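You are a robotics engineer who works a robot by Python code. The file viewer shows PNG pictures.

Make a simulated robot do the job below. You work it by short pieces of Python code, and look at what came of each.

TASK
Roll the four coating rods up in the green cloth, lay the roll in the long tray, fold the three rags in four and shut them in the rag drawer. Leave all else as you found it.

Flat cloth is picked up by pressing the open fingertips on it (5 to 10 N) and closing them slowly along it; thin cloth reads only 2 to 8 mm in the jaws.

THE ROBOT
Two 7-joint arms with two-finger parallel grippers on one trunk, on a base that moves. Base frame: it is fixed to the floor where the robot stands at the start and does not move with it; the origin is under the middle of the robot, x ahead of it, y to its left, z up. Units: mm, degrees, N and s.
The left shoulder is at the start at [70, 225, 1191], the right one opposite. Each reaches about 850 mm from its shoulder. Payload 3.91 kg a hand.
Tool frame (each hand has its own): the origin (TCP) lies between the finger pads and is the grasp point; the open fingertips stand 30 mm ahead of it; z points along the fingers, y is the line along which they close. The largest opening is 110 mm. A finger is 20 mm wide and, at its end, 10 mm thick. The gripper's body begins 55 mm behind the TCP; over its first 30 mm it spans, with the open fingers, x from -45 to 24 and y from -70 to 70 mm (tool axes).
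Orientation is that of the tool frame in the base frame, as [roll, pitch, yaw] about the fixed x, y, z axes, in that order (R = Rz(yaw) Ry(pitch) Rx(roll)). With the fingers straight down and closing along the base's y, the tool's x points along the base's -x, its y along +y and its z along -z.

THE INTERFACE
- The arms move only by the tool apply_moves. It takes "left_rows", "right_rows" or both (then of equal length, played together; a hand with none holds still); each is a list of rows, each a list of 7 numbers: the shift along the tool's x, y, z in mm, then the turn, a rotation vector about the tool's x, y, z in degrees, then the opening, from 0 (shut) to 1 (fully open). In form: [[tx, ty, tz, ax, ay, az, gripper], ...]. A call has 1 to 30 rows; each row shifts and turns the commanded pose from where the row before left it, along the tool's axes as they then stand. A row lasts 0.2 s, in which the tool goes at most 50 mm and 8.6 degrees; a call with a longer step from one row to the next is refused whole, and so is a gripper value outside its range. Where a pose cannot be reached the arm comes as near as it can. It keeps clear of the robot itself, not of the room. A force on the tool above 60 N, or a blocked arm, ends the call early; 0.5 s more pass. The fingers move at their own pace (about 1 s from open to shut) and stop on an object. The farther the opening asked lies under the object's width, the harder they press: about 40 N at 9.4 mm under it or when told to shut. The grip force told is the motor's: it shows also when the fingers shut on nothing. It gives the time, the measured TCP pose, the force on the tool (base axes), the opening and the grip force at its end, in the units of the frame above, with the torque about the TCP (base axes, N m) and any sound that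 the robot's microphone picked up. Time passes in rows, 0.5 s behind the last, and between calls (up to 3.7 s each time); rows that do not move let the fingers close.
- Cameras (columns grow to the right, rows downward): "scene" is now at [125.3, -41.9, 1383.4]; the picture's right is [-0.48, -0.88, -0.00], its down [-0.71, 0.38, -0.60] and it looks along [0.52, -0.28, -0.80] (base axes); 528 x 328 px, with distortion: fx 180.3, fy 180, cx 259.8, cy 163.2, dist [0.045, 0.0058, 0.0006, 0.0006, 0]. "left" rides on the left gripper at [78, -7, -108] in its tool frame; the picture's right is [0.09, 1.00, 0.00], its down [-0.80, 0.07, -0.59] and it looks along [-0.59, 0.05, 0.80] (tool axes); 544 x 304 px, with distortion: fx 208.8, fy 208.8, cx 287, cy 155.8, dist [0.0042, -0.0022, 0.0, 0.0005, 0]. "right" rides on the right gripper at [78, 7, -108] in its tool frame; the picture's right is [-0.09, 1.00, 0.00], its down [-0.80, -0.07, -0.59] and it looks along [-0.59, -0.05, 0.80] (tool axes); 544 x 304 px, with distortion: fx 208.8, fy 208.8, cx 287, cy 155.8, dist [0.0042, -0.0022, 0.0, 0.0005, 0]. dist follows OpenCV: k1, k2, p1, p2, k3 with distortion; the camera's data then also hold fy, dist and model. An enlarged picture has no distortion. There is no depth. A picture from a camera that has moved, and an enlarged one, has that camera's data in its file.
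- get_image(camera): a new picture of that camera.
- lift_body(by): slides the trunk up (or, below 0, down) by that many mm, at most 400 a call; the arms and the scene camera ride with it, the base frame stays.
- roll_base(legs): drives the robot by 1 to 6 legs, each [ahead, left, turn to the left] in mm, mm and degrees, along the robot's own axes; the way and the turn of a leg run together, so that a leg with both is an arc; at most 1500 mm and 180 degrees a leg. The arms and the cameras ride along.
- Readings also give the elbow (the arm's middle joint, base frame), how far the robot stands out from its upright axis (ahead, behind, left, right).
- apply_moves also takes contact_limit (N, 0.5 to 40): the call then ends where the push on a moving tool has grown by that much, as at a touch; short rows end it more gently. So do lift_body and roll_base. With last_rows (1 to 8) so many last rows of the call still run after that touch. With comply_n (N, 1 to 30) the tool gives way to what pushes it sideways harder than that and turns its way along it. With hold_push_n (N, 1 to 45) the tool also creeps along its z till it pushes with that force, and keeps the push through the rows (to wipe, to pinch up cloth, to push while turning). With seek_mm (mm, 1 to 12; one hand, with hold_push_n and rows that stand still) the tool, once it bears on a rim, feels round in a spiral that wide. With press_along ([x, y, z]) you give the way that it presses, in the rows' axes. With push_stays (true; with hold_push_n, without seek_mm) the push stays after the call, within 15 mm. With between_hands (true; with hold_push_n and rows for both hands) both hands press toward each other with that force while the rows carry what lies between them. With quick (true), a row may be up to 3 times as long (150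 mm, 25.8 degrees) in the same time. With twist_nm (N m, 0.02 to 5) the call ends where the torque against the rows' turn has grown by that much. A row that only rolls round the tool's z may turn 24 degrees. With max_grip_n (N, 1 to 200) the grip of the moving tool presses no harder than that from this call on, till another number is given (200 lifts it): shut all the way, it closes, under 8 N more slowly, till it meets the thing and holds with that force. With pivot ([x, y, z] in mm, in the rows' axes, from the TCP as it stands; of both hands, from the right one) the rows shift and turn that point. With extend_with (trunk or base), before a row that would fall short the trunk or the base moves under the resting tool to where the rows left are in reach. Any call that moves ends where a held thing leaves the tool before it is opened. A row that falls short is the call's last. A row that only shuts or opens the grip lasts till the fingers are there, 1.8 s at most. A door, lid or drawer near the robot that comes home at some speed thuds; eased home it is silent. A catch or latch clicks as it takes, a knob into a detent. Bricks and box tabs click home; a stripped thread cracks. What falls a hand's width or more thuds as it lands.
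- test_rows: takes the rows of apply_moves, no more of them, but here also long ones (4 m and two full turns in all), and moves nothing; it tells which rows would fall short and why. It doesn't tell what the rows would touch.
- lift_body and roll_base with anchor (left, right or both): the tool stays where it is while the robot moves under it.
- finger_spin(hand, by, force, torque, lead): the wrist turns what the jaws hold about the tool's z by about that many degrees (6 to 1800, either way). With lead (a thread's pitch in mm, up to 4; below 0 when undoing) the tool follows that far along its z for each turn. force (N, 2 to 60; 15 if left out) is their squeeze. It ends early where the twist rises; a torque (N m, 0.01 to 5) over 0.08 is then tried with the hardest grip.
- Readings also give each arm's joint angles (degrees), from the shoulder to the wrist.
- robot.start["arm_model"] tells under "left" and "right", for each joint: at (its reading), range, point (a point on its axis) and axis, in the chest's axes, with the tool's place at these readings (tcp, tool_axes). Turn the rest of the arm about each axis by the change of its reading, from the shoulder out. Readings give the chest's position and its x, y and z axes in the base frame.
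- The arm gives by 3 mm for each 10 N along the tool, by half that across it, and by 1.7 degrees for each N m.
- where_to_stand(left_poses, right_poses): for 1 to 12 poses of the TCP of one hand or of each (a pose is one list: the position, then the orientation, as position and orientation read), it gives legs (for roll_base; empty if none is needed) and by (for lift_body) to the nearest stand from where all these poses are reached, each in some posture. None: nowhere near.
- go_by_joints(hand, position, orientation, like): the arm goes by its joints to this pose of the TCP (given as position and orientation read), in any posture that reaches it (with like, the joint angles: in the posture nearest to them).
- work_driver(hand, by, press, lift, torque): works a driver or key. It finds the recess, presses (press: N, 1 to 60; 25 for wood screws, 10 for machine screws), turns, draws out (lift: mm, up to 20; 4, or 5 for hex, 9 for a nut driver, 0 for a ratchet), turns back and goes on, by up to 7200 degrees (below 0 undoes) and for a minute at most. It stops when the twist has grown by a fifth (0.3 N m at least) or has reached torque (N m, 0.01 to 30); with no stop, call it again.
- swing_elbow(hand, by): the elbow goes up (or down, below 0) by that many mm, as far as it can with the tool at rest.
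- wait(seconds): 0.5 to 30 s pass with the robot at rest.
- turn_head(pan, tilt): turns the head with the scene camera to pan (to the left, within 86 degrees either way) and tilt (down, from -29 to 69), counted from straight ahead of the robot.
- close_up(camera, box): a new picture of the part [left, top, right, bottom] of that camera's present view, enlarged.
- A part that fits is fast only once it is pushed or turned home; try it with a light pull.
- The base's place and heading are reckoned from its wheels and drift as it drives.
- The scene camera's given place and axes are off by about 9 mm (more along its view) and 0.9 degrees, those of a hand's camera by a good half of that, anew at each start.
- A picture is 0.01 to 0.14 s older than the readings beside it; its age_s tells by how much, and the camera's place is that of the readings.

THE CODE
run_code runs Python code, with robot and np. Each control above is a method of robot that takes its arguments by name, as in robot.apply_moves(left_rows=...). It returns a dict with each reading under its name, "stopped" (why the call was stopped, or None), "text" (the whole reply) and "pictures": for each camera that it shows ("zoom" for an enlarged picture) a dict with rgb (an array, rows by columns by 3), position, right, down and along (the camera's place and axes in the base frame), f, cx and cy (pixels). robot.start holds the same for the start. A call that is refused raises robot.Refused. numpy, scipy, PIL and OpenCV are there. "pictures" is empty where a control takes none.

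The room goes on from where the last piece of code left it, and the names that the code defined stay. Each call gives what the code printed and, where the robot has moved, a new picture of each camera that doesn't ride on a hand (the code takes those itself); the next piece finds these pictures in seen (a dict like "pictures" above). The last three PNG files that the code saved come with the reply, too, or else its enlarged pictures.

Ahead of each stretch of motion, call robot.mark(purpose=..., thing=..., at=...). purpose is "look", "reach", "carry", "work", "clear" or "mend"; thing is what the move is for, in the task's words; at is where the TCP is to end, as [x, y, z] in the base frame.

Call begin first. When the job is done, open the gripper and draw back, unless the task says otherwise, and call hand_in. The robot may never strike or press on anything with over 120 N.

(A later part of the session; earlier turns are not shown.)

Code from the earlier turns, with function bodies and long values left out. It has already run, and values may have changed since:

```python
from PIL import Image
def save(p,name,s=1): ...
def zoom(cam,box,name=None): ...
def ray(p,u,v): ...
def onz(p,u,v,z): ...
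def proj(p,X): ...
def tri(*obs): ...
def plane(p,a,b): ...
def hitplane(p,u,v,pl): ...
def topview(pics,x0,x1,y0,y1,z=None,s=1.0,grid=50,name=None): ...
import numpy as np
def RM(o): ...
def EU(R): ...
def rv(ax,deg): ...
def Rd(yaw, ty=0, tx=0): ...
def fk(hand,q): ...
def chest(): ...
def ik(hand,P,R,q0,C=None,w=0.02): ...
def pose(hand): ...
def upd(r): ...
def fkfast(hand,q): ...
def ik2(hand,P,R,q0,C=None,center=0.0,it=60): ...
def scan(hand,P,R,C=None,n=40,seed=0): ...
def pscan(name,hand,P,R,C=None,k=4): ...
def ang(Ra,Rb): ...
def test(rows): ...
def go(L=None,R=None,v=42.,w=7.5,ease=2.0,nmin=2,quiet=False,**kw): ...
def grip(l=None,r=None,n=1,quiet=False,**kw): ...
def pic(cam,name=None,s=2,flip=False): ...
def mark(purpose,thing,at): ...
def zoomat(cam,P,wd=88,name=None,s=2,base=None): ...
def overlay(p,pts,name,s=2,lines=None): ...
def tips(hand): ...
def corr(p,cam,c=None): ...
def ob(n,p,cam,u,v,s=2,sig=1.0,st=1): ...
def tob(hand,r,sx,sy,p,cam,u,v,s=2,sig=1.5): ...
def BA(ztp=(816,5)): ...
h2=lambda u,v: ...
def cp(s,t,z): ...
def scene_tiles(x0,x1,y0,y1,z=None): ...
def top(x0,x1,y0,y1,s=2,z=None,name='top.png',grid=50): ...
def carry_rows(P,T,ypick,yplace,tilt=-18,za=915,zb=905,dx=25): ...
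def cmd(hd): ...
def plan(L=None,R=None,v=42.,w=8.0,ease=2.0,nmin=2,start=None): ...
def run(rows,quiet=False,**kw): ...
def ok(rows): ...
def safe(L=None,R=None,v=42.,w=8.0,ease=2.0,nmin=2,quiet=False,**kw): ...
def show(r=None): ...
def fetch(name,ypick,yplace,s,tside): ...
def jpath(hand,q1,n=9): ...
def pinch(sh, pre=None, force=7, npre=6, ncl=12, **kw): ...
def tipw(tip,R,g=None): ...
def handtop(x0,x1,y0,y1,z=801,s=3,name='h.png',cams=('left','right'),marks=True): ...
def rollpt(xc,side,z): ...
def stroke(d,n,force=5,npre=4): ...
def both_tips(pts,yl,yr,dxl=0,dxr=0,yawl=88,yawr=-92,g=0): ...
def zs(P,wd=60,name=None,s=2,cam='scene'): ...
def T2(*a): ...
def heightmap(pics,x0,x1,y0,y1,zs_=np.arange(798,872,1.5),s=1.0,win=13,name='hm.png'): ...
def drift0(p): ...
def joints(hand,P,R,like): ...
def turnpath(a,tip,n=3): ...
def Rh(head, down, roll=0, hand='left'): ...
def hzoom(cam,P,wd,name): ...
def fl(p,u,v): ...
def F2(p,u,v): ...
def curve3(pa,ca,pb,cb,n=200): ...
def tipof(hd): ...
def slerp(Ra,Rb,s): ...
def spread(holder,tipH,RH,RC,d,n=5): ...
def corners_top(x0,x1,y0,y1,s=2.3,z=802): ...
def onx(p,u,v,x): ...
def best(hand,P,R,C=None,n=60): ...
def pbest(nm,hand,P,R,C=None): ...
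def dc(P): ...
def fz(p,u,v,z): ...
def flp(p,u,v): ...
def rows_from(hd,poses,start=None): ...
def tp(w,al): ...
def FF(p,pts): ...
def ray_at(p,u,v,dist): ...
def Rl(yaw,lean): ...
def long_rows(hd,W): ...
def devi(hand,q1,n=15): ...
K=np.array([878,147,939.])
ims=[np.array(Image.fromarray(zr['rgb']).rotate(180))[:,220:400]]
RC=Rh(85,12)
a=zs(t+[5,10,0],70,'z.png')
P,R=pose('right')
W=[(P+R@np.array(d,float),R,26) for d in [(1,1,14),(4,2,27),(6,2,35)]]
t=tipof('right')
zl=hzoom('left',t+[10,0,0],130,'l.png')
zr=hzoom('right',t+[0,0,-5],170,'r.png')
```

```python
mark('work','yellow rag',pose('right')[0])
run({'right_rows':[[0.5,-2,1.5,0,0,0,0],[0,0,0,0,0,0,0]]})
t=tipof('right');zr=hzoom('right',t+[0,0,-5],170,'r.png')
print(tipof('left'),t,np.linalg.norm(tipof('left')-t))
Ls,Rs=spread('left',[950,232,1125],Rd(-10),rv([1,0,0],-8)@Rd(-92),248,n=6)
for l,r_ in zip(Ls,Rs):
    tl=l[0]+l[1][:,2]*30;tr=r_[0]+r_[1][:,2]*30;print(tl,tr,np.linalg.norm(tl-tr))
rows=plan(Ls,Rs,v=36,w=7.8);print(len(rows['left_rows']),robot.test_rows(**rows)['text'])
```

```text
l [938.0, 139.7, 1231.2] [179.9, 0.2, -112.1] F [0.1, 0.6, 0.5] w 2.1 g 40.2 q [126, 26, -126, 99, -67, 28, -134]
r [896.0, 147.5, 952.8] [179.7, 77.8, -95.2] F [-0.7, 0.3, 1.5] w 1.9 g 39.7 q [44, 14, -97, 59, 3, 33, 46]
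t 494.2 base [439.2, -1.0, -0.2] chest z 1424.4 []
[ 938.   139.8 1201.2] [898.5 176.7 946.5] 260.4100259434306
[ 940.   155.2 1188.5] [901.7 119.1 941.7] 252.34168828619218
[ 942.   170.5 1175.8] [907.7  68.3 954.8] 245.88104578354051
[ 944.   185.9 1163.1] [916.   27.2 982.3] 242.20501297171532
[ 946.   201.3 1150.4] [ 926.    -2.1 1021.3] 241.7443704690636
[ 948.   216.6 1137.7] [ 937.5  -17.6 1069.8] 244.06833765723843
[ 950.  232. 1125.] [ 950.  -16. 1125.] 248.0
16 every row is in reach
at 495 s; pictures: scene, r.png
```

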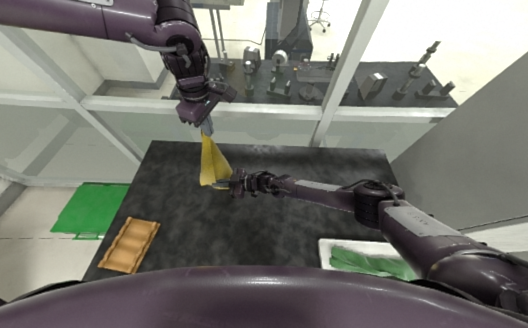

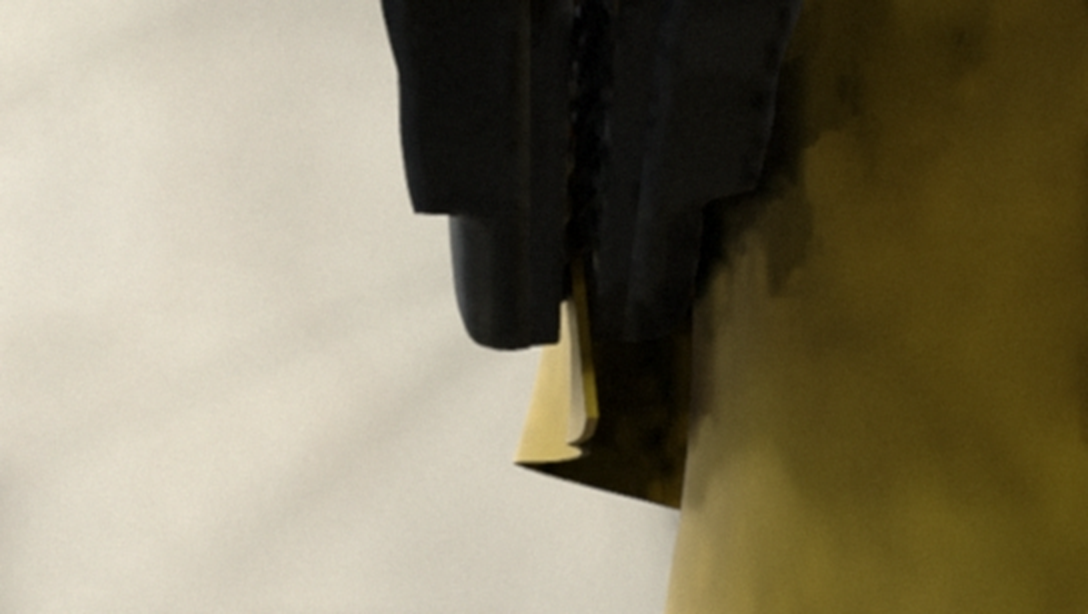

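```python
RLl=Rd(-5,-25);RRr=rv([1,0,0],-8)@Rd(-92);print(RLl[:,2],RLl[:,0])
Ls,Rs=spread('left',[968,232,1112],RLl,RRr,250,n=6)
Rs=[(P+np.array([-14*(i+1)/6,0,0]),R,g) for i,(P,R,g) in enumerate(Rs)]
rows=plan(Ls,Rs,v=36,w=7.8);print(len(rows['left_rows']),robot.test_rows(**rows)['text'])
if ok(rows):
    mark('work','yellow rag',Rs[-1][0]);run(rows);upd(robot.wait(seconds=0.5))
    a=zs([955,107,980],170,'z.png');pl=corr(pic('left','l.png',2,True),'left');pr=corr(pic('right','r.png',2,True),'right')
```

```text
[ 0.4 -0.  -0.9] [ 0.9 -0.1  0.4]
16 every row is in reach
l [954.5, 231.5, 1138.2] [-177.6, -25.1, -5.4] F [0.1, 1.4, 1.8] w 2.1 g 39.9 q [111, 53, -124, 115, -56, -18, -38]
r [953.8, -13.5, 1142.0] [-179.7, -8.1, -92.0] F [1.8, -0.4, -0.9] w 1.9 g 40.0 q [106, 1, -118, 75, -75, 19, 74]
t 499.9 base [439.2, -1.0, -0.2] chest z 1425.2 []
at 501 s; pictures: scene, z.png, l.png, r.png
```

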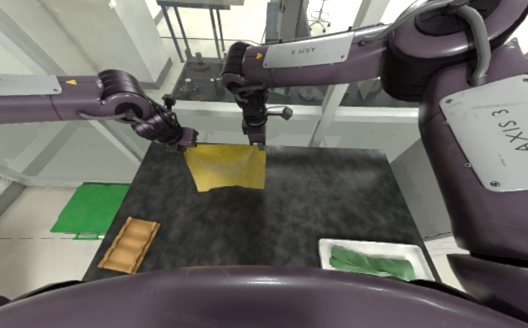

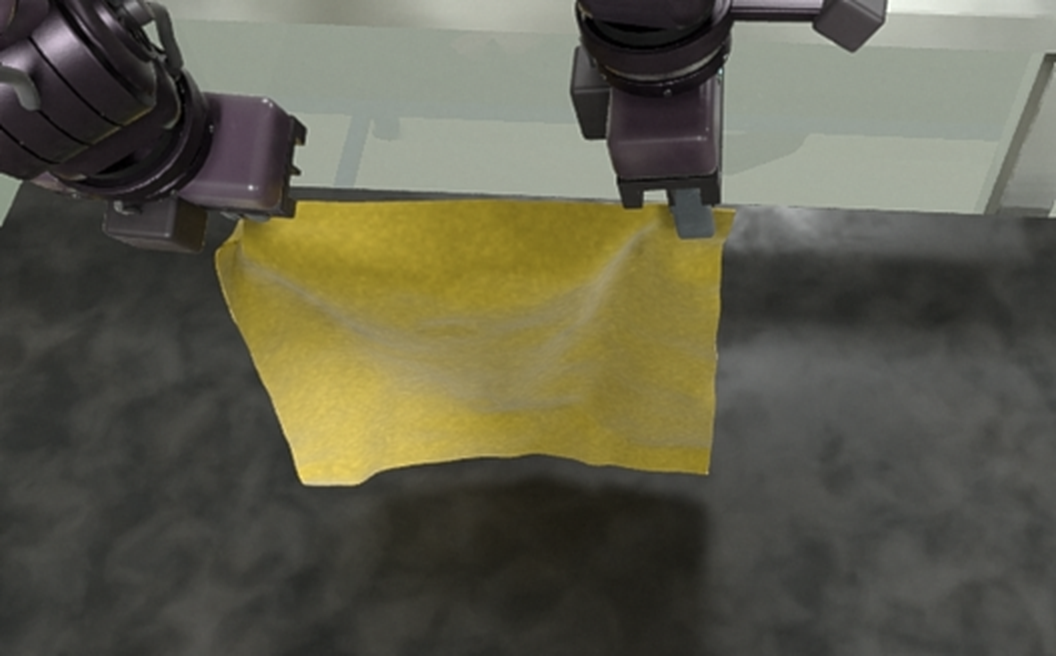

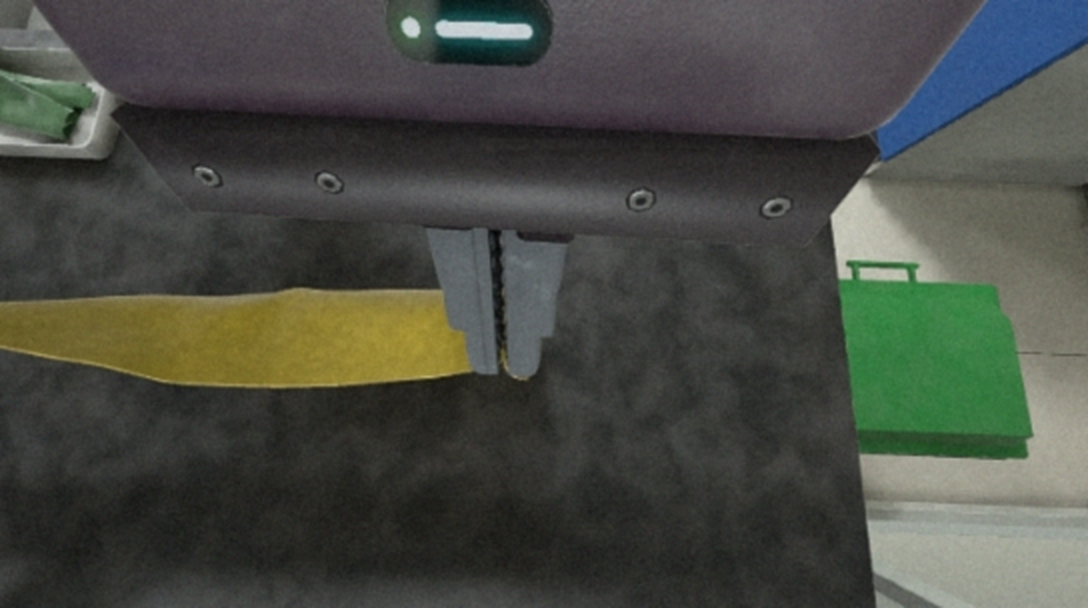

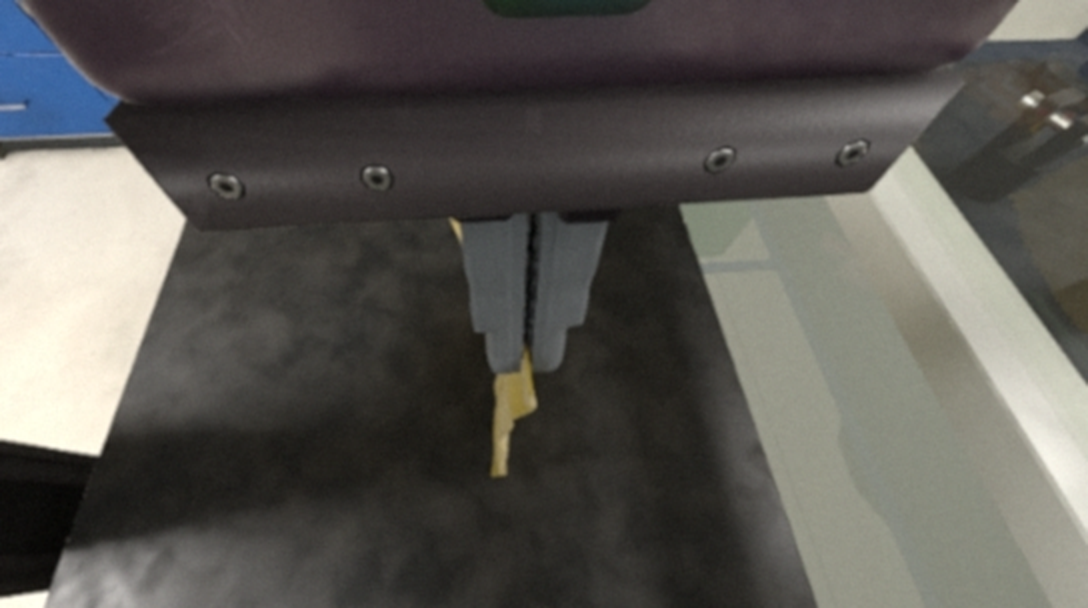

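```python
pts=[(922,1098),(880,1068),(810,982),(756,930),(706,918)]
Ll=[tipw([x+14+4*(i/4),232,z-4*(i/4)],Rd(-5,-25+3*i),0) for i,(x,z) in enumerate(pts)];Rl_=[tipw([x,-18,z],slerp(RRr,Rd(-92),(i+1)/5*.5),0) for i,(x,z) in enumerate(pts)]
mark('work','yellow rag',Rl_[-1][0])
safe(Ll,Rl_,v=38,ease=1.0)
corners_top(740,1000,-100,320,s=2.4,z=802);zr=hzoom('right',[880,-20,802],260,'r.png');pl=corr(pic('left','l.png',2,True),'left')
```

```text
l [717.4, 231.5, 942.8] [-178.9, -12.8, -5.0] F [-0.3, 1.2, 2.6] w 2.1 g 39.4 q [68, 65, -124, 126, -33, -46, -56]
r [706.3, -16.2, 947.6] [-179.9, -3.8, -92.0] F [2.2, 1.1, -1.7] w 1.9 g 40.1 q [82, 2, -128, 107, -59, -17, 105]
t 503.6 base [439.2, -1.0, -0.2] chest z 1424.6 []
at 504 s; pictures: scene, top.png, r.png, l.png
```

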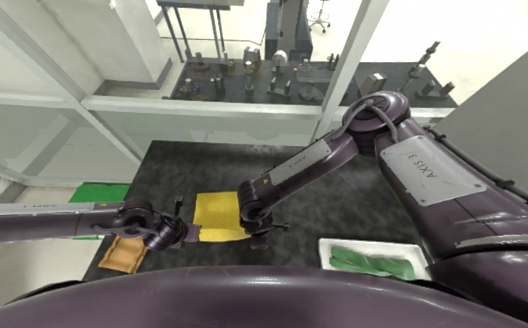

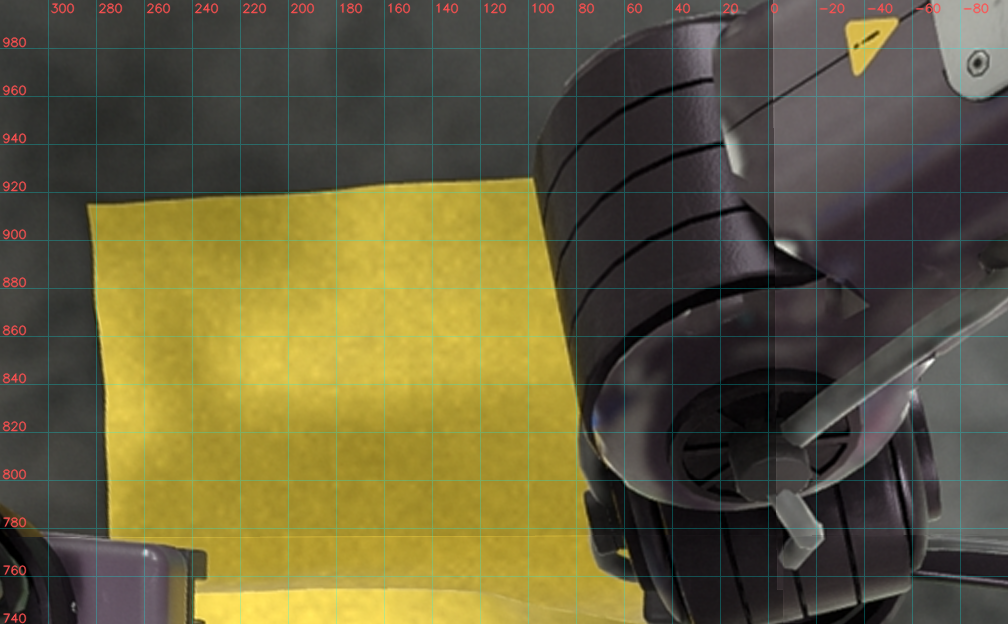

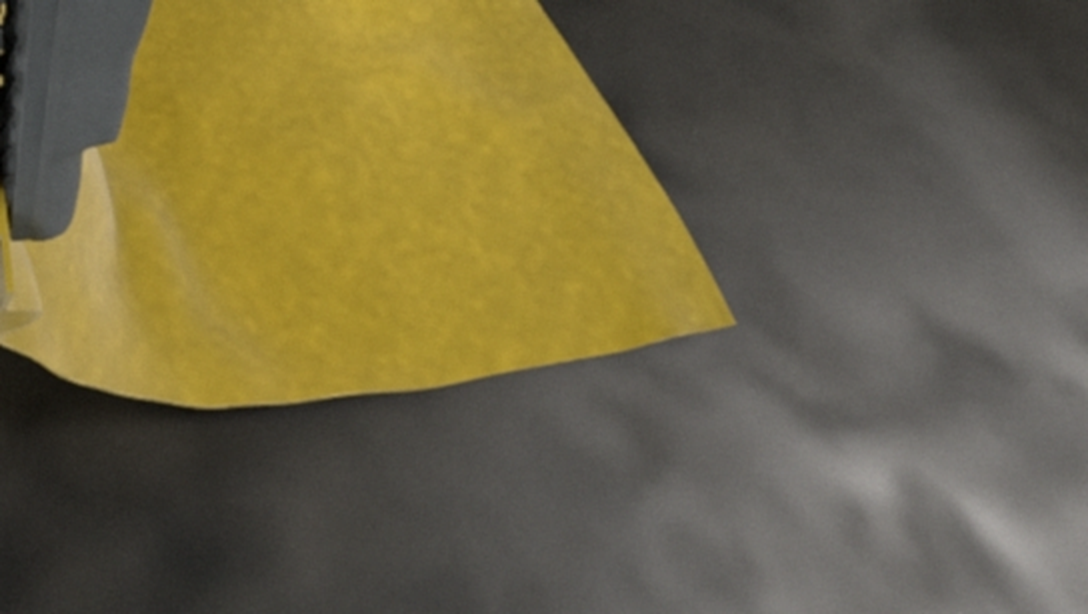

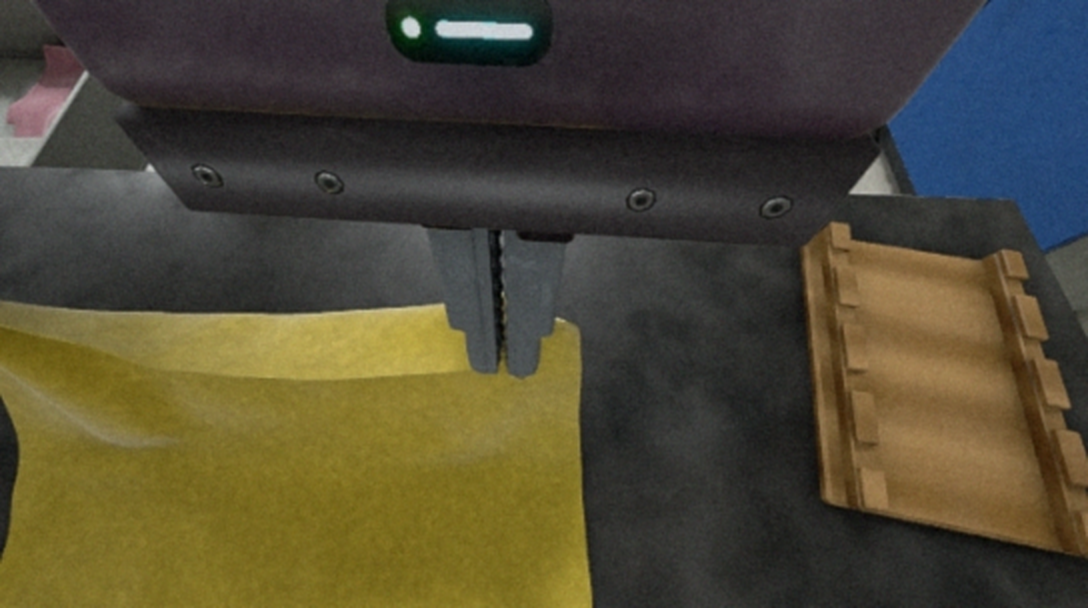

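```python
CR=fz(zr,736,323,802);CL=np.array([915,283.5,802.]);print(CR,np.linalg.norm(CL-CR),fz(zr,430,388,802))
e=(CL-CR)/np.linalg.norm(CL-CR);n=np.array([e[1],-e[0],0]);hd=np.degrees(np.arctan2(n[1],n[0]));print(e,n,hd)
TL=CL-43*e-4*n+[0,0,9];TR=CR+22*e-18*n+[0,0,10];print(TL,TR,np.linalg.norm(TL-TR))
RLf=Rd(hd,0);RRf=rv([1,0,0],-2)@rv([0,1,0],8)@Rd(-90+hd)
RL0=pose('left')[1];RR0=pose('right')[1];l0=tipof('left');r0=tipof('right')
prof=[(.19,917,.2),(.53,893,.5),(.82,852,.8),(.955,824,1),(1,None,1)]
Lf=[tipw([*(l0+(TL-l0)*u)[:2],z-3 if z else TL[2]],slerp(RL0,RLf,s),0) for u,z,s in prof]
Rf=[tipw([*(r0+(TR-r0)*u)[:2],z if z else TR[2]],slerp(RR0,RRf,s),0) for u,z,s in prof]
rows=plan(Lf,Rf,v=28,w=7);print(robot.test_rows(**rows)['text'])
```

```text
[928.8 -30.6 802. ] 314.4423089296438 [830.8 -37.8 802. ]
[-0.  1.  0.] [1. 0. 0.] 2.51134272277287
[912.9 240.4 811. ] [909.8  -9.5 812. ] 249.83687775056717
every row is in reach
at 504 s; pictures: scene
```

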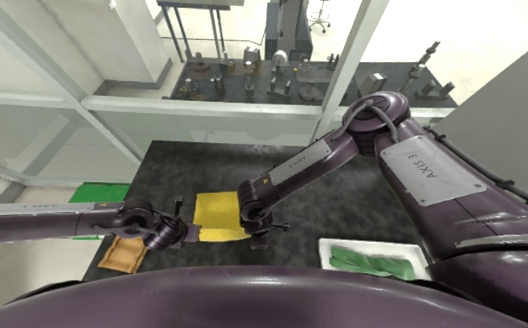

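```python
mark('work','yellow rag',Rf[-1][0])
run(rows)
zr=hzoom('right',TR+[0,0,-5],170,'r.png');zl=hzoom('left',TL+[0,10,-5],200,'l.png');a=zs([850,120,802],130,'z.png')
```

```text
l [913.1, 240.4, 841.0] [-179.8, -0.2, 2.4] F [1.0, 0.8, 1.3] w 2.1 g 39.9 q [64, 32, -113, 66, -48, -6, -52]
r [915.8, -7.0, 840.2] [172.0, -1.6, -87.6] F [-1.1, 0.6, -0.6] w 1.9 g 39.3 q [60, -16, -129, 23, -58, 18, 49]
t 506.8 base [439.2, -1.0, -0.2] chest z 1424.1 []
at 507 s; pictures: scene, r.png, l.png, z.png
```

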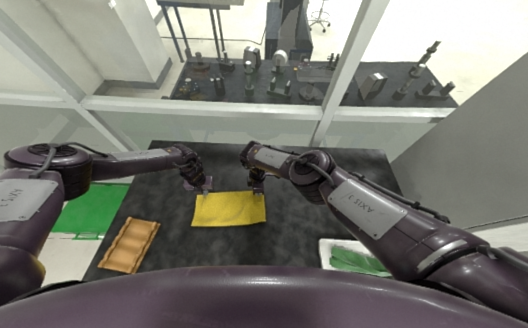

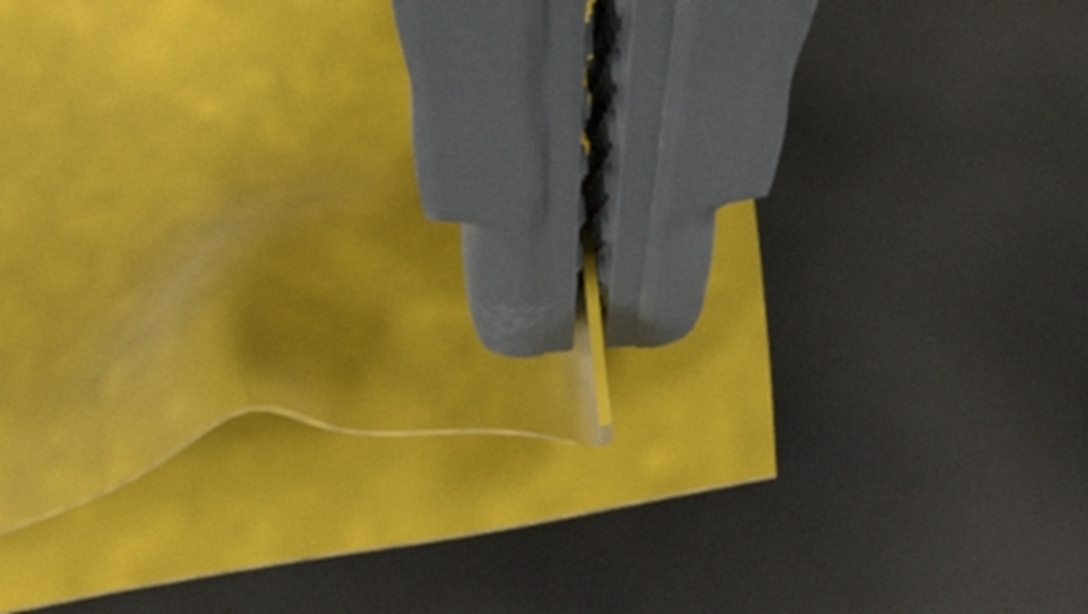

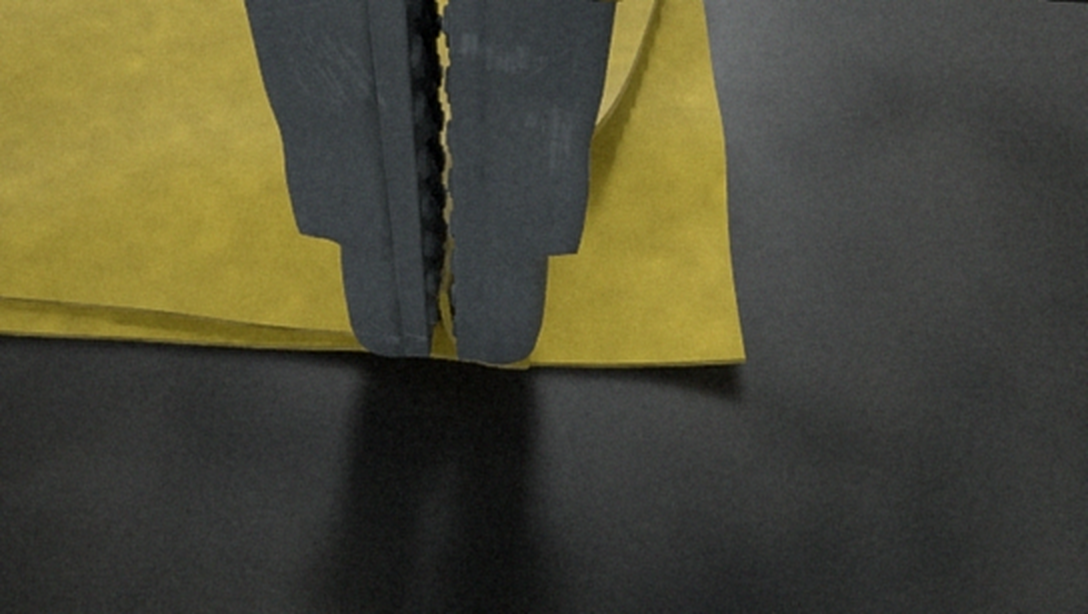

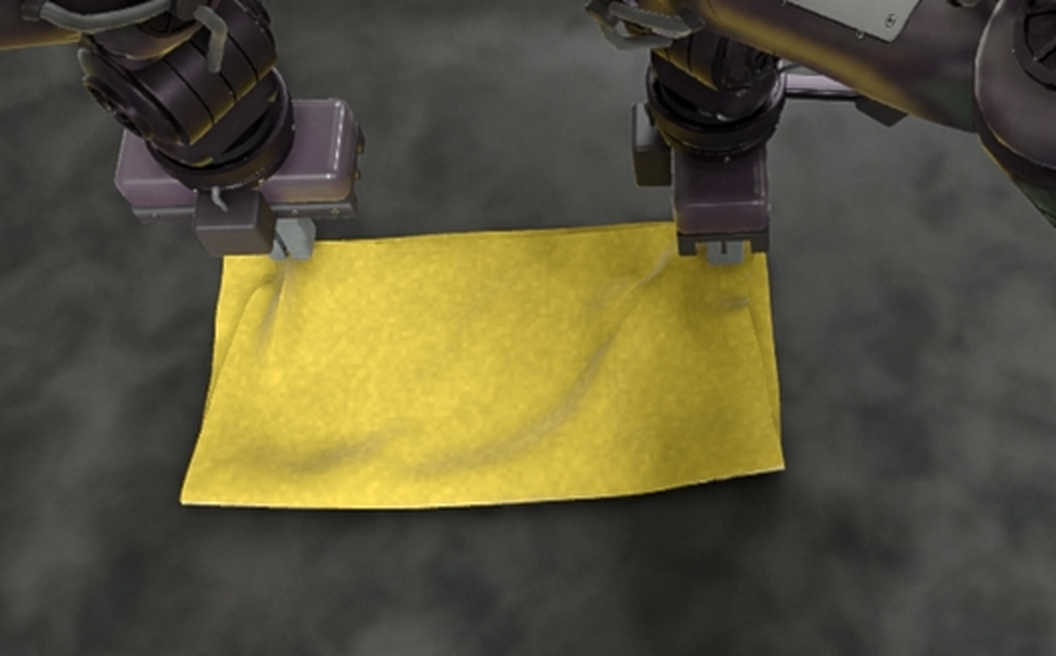

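```python
mark('clear','yellow rag',[790,-20,880])
grip(l=50,r=44,n=1,quiet=True)
PL,RL=pose('left');PR,RR_=pose('right')
safe([(PL+[0,0,30],RL,50),(np.array([913,215,885.]),RL,44),(np.array([913,180,890.]),RL,38)],
     [(PR+[3,0,32],RR_,44),(np.array([865,-45,890.]),Rd(-122),38),(np.array([800,-50,885.]),Rd(-160),35)],v=36,w=8.3)
corners_top(740,960,-70,320,s=2.6,z=803);pl=corr(pic('left','l.png',2,True),'left');pr=corr(pic('right','r.png',2,True),'right')
```

```text
l [913.1, 179.7, 890.0] [179.9, -0.2, 2.7] F [0.1, 1.7, 0.8] w 38.8 g 0.1 q [69, 30, -111, 74, -55, -10, -42]
r [798.5, -51.7, 886.1] [-179.9, 0.1, -160.1] F [0.1, -0.1, 0.0] w 35.0 g 0.0 q [58, 21, -103, 87, -63, -29, 133]
t 511.1 base [439.2, -1.0, -0.2] chest z 1423.7 []
at 511 s; pictures: scene, top.png, l.png, r.png
```

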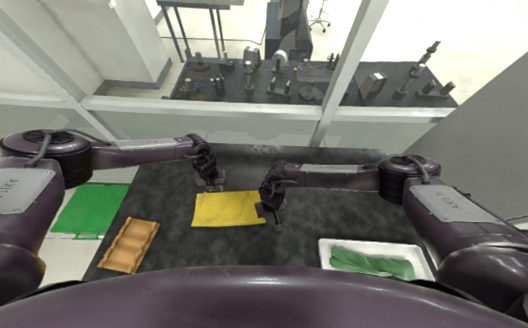

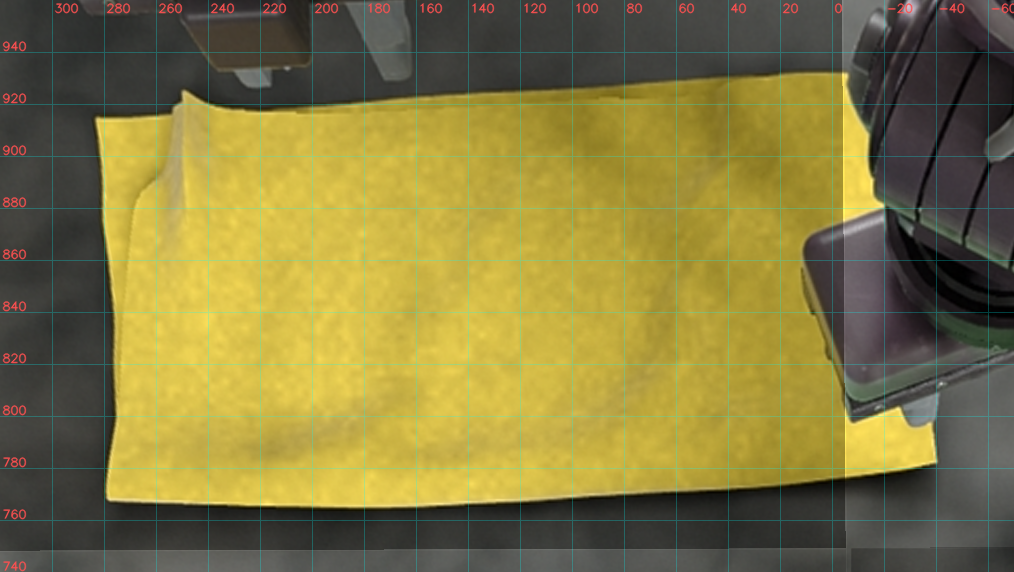

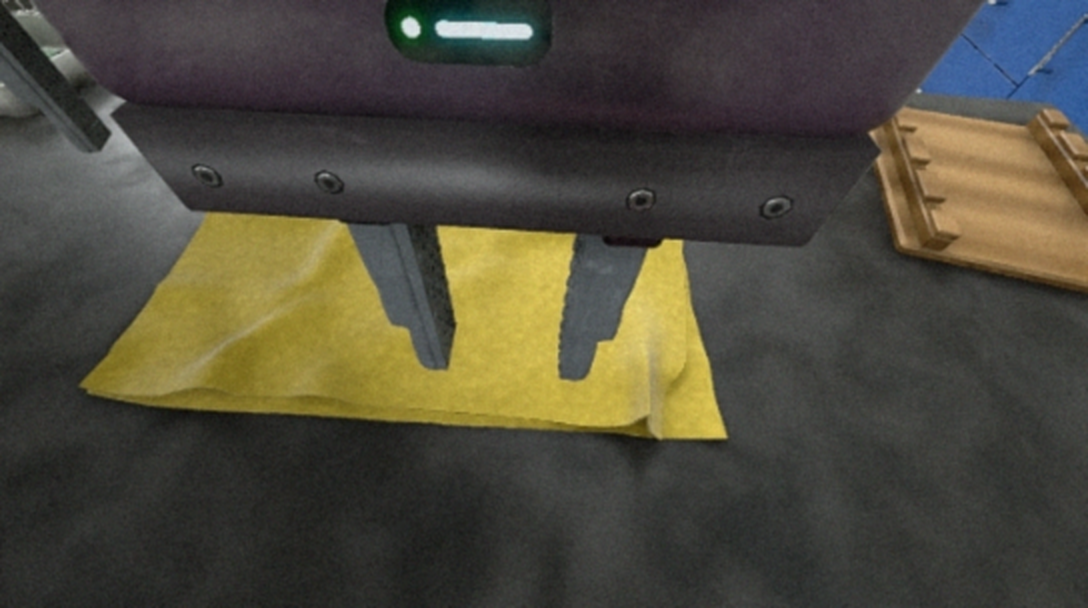

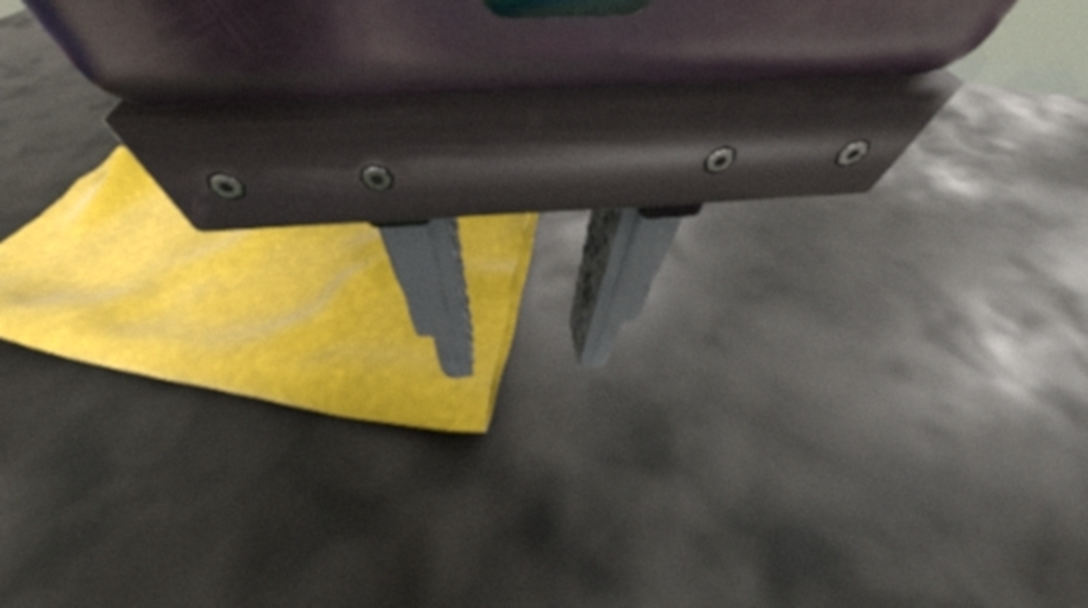

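```python
zl=hzoom('left',[900,-15,803],200,'l.png');zr=hzoom('right',[810,-25,803],220,'r.png')
topview([zl],850,950,-50,60,803,5,10,'top.png')
print(fz(pr,487,434,806),fz(pr,487,434,810),fz(pr,400,422,808),fz(pr,500,365,803),fz(pr,535,220,802))
```

```text
[779.8 -41.5 806. ] [778.6 -42.  810. ] [774.4  -3.2 808. ] [814.9 -37.3 803. ] [920.6 -30.5 802. ]
at 511 s; pictures: l.png, r.png, top.png
```

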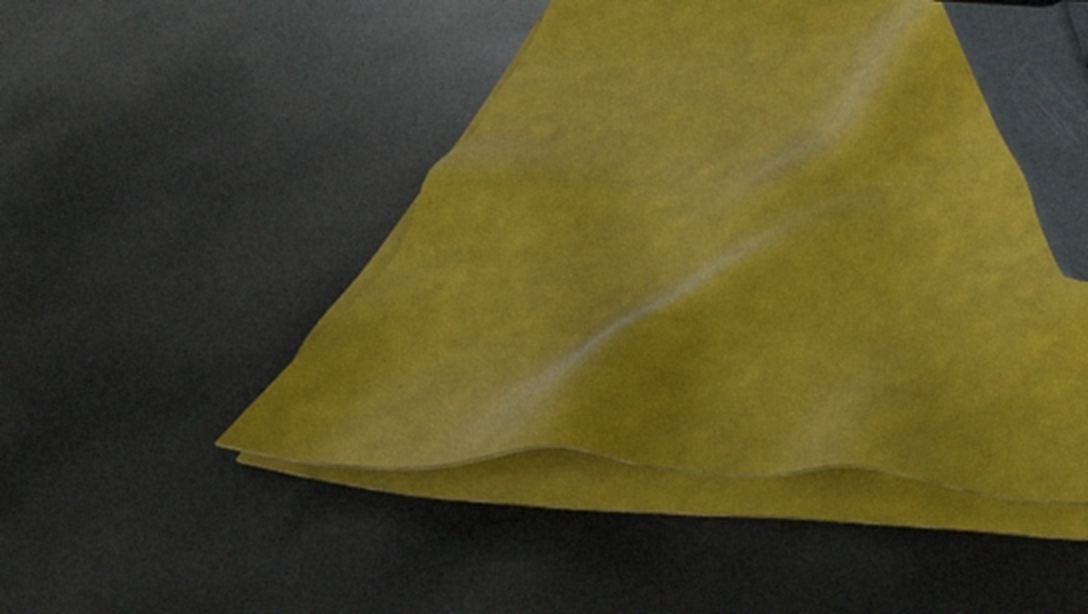

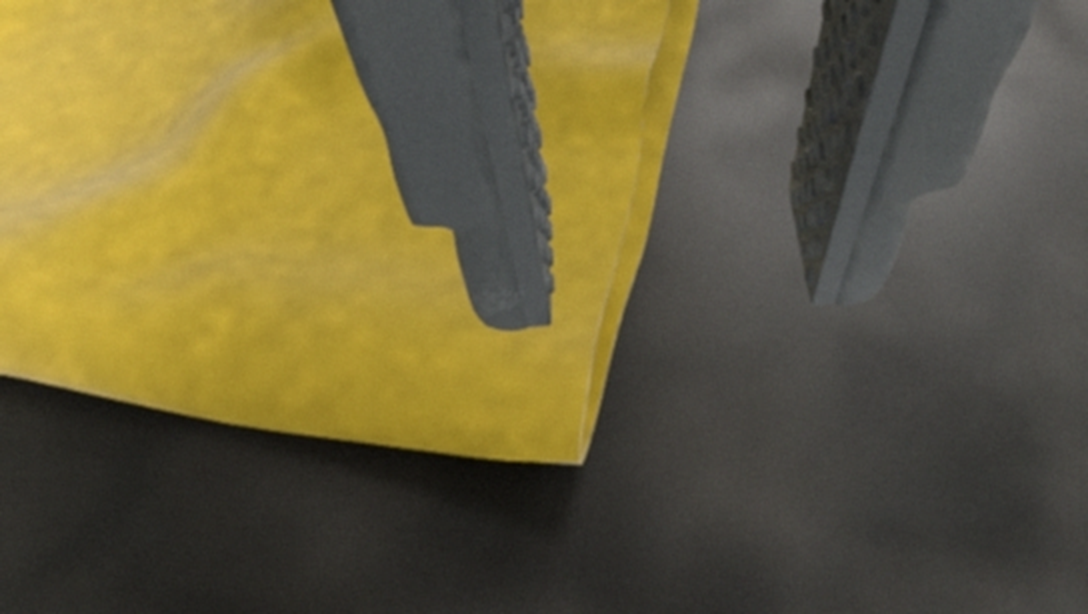

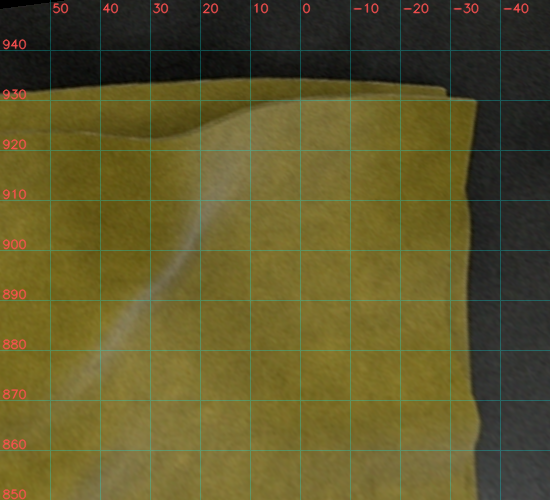

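```python
QL=np.array([915,-1.]);QR=np.array([795,-11.]);RLq=Rd(4);RRq=Rd(184)
WL=[(np.array([914,120,885.]),Rd(3),36),(np.array([915,30,870.]),RLq,34),(np.array([*QL,850.]),RLq,34),(np.array([*QL,838.]),RLq,34)]
WR=[(np.array([795,-30,875.]),Rd(186),34),(np.array([*QR,860.]),RRq,34),(np.array([*QR,850.]),RRq,34),(np.array([*QR,838.]),RRq,34)]
rows=plan(WL,WR,v=36,w=8.3);print(len(rows['left_rows']),robot.test_rows(**rows)['text'])
def pair(c,ang,d=120,lean=0,spl=(0,0),g=0):
    # c: middle of the two fingertips; ang: heading from the right hand to the left hand; lean>0: fingers point to ang-90
    u=np.array([np.cos(np.radians(ang)),np.sin(np.radians(ang)),0]);v=np.array([-u[1],u[0],0]);c=np.array(c,float)
    Lr=rv(u,-lean)@rv(v,spl[0])@Rd(ang);Rr=rv(u,-lean)@rv(v,-spl[1])@Rd(ang+180)
    return tipw(c+u*d/2,Lr,g),tipw(c-u*d/2,Rr,g)
print(pair([860,0,1100],90,lean=20,spl=(5,5))[0][1][:,2],pair([860,0,1100],90,lean=20,spl=(5,5))[1][1][:,2])
PP_=[pair([855,-6,802],4.5),pair([855,10,870],8),pair([857,40,980],30,lean=8),pair([860,30,1080],62,lean=16),pair([860,0,1140],90,lean=22)]
lr={'left_rows':rows_from('left',WL+[p_[0] for p_ in PP_]),'right_rows':rows_from('right',WR+[p_[1] for p_ in PP_])}
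print(robot.test_rows(**lr)['text'])
```

```text
8 every row is in reach
[ 0.3 -0.1 -0.9] [ 0.3  0.1 -0.9]
every row is in reach
at 511 s; pictures: scene
```

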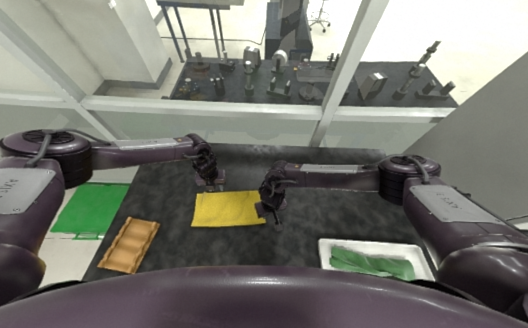

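```python
mark('reach','yellow rag',[*QR,832])
run(rows)
zl=hzoom('left',[*QL,803],200,'l.png');zr=hzoom('right',[*QR,803],200,'r.png');a=zs([855,0,900],170,'z.png')
```

```text
l [915.4, -1.2, 837.5] [-179.9, -0.2, 4.1] F [0.5, 1.6, 1.0] w 34.8 g 0.1 q [59, -5, -110, 39, -56, -8, -39]
r [794.3, -11.5, 838.6] [179.9, -0.1, -175.7] F [0.9, 0.5, 0.4] w 33.8 g 0.0 q [51, 12, -102, 73, -58, -31, 142]
t 514.6 base [439.2, -1.0, -0.2] chest z 1425.1 []
at 515 s; pictures: scene, l.png, r.png, z.png
```

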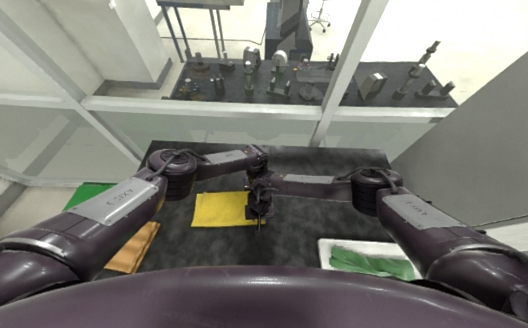

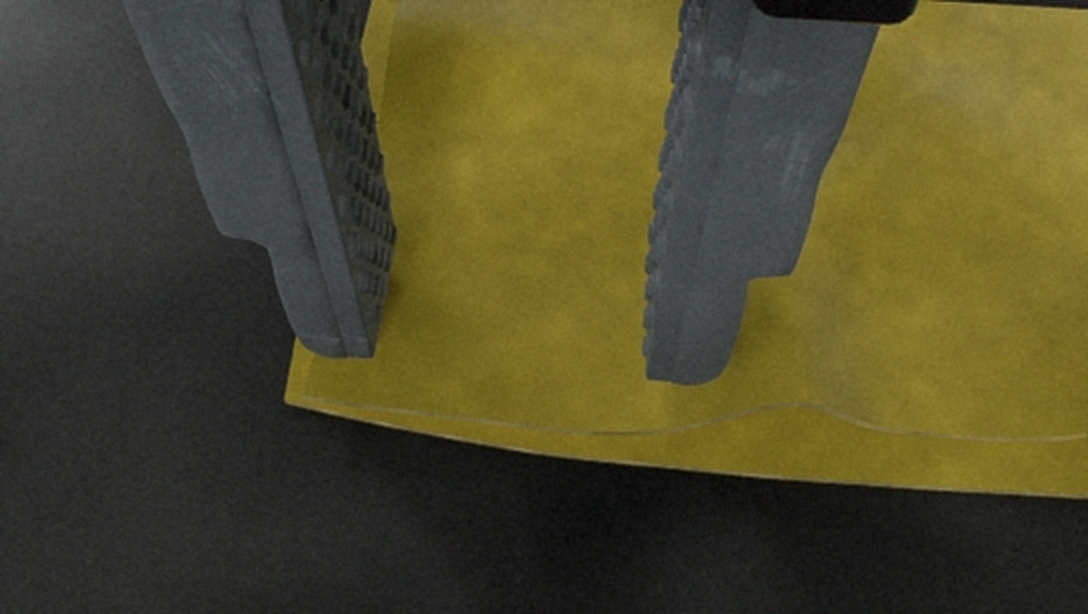

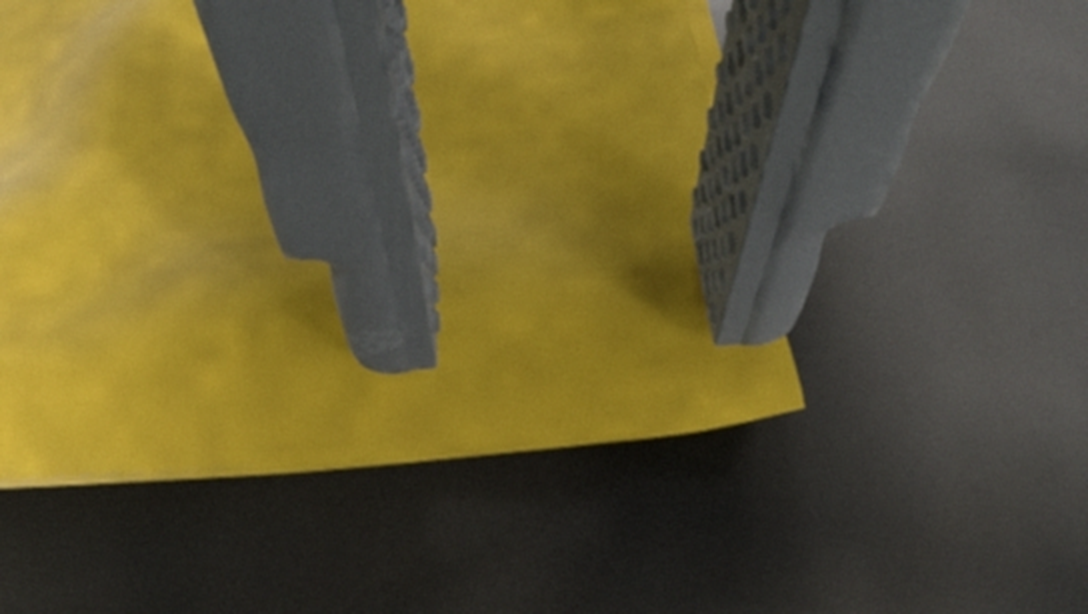

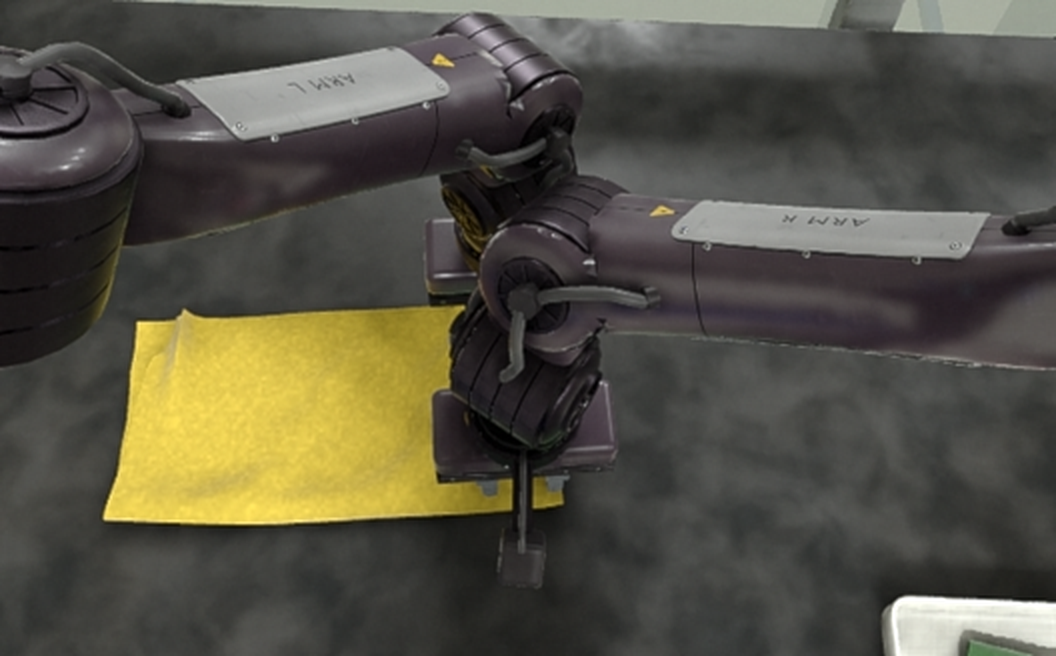

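```python
def pinch2(hands,pre,sh,w0=34,steps=(26,18,9,0),force=7,npre=3):
    rows={}
    for hd in hands:
        P,R=pose(hd);pl=R.T@np.array(pre,float)/2;dl=R.T@np.array(sh,float)/len(steps)
        rows[hd+'_rows']=[[*map(float,pl),0,0,0,w0/110]]*2+[[0,0,0,0,0,0,w0/110]]*npre+[[*map(float,dl),0,0,0,g/110] for g in steps]+[[0,0,0,0,0,0,0.]]*4
    return run(rows,hold_push_n=force)
mark('work','yellow rag',[*QR,832])
pinch2(['left','right'],[-0.2,3,0],[-0.5,7,0])
zl=hzoom('left',tipof('left'),170,'l.png');zr=hzoom('right',tipof('right'),170,'r.png')
```

```text
l [914.5, 7.9, 832.8] [180.0, -0.4, 3.8] F [1.3, 1.3, 6.9] w 2.3 g 40.0 q [58, -4, -110, 40, -55, -8, -39]
r [793.5, -1.5, 832.5] [179.8, 0.2, -175.8] F [0.4, -0.4, 6.9] w 2.1 g 39.0 q [50, 10, -102, 70, -57, -31, 141]
t 517.3 base [439.2, -1.0, -0.2] chest z 1425.1 []
at 517 s; pictures: scene, l.png, r.png
```

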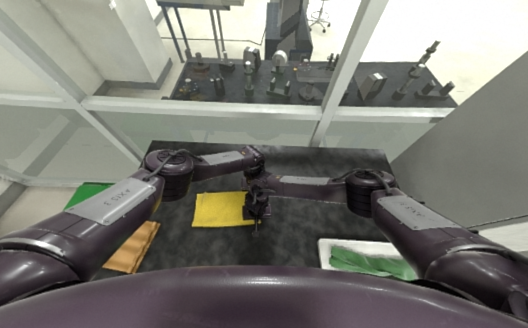

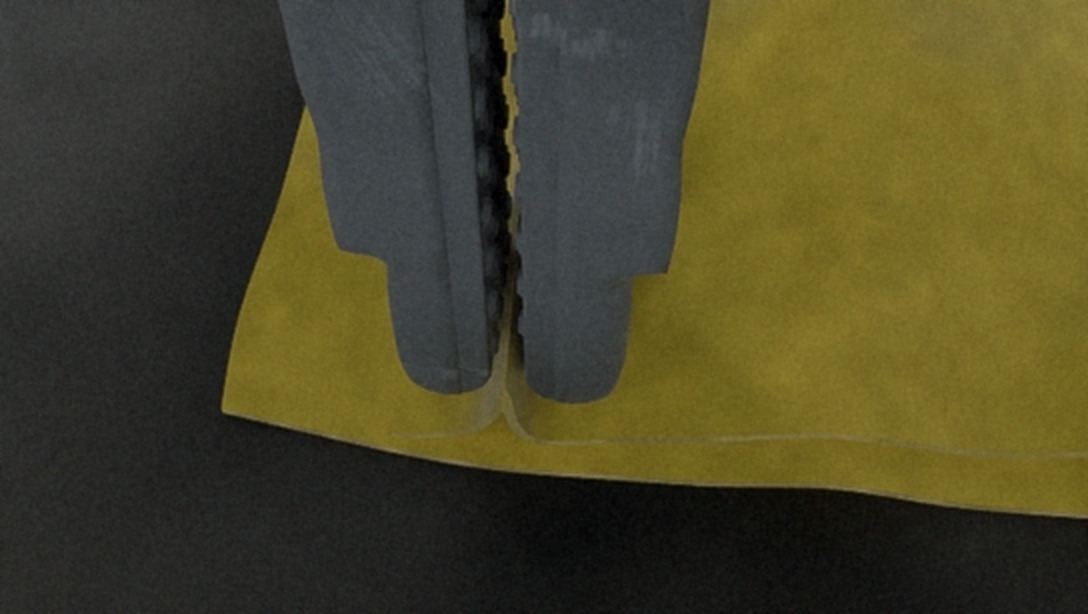

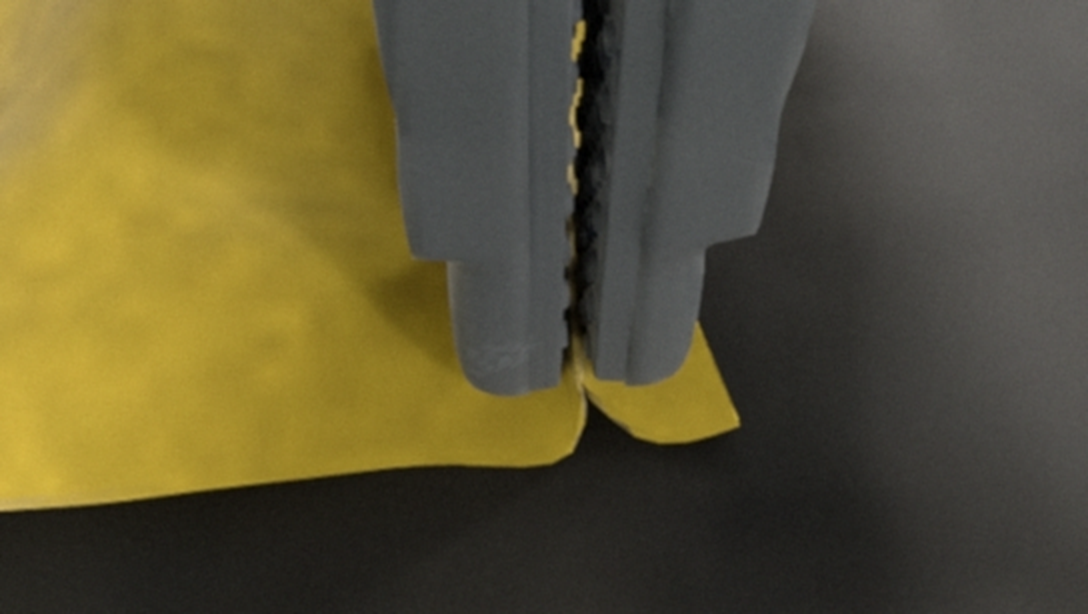

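```python
mark('mend','yellow rag',[915,12,832])
ul=np.array([np.cos(np.radians(4)),np.sin(np.radians(4)),0])
RLt=rv(ul,2.2)@Rd(4);print(RLt[:,2])   # fingers point a little to +y: the outer (-y) finger is lower
tl=tipof('left')
safe([tipw(tl+[0,0,6.5],Rd(4),0)],None,v=10,quiet=True)
safe([tipw([915,-1,809],RLt,34)],None,v=4,quiet=False)
zl=hzoom('left',tipof('left'),190,'l.png')
```

```text
[-0.  0. -1.]
l [914.9, -1.3, 837.4] [-177.7, 0.3, 4.1] F [0.7, 1.6, 1.2] w 34.0 g 0.0 q [56, -7, -102, 33, -59, -14, -46]
r [793.4, -1.5, 832.5] [179.7, 0.2, -175.8] F [-0.2, 0.0, 7.0] w 2.1 g 38.5 q [50, 10, -102, 70, -57, -31, 141]
t 520.1 base [439.2, -1.0, -0.2] chest z 1425.4 []
at 520 s; pictures: scene, l.png
```

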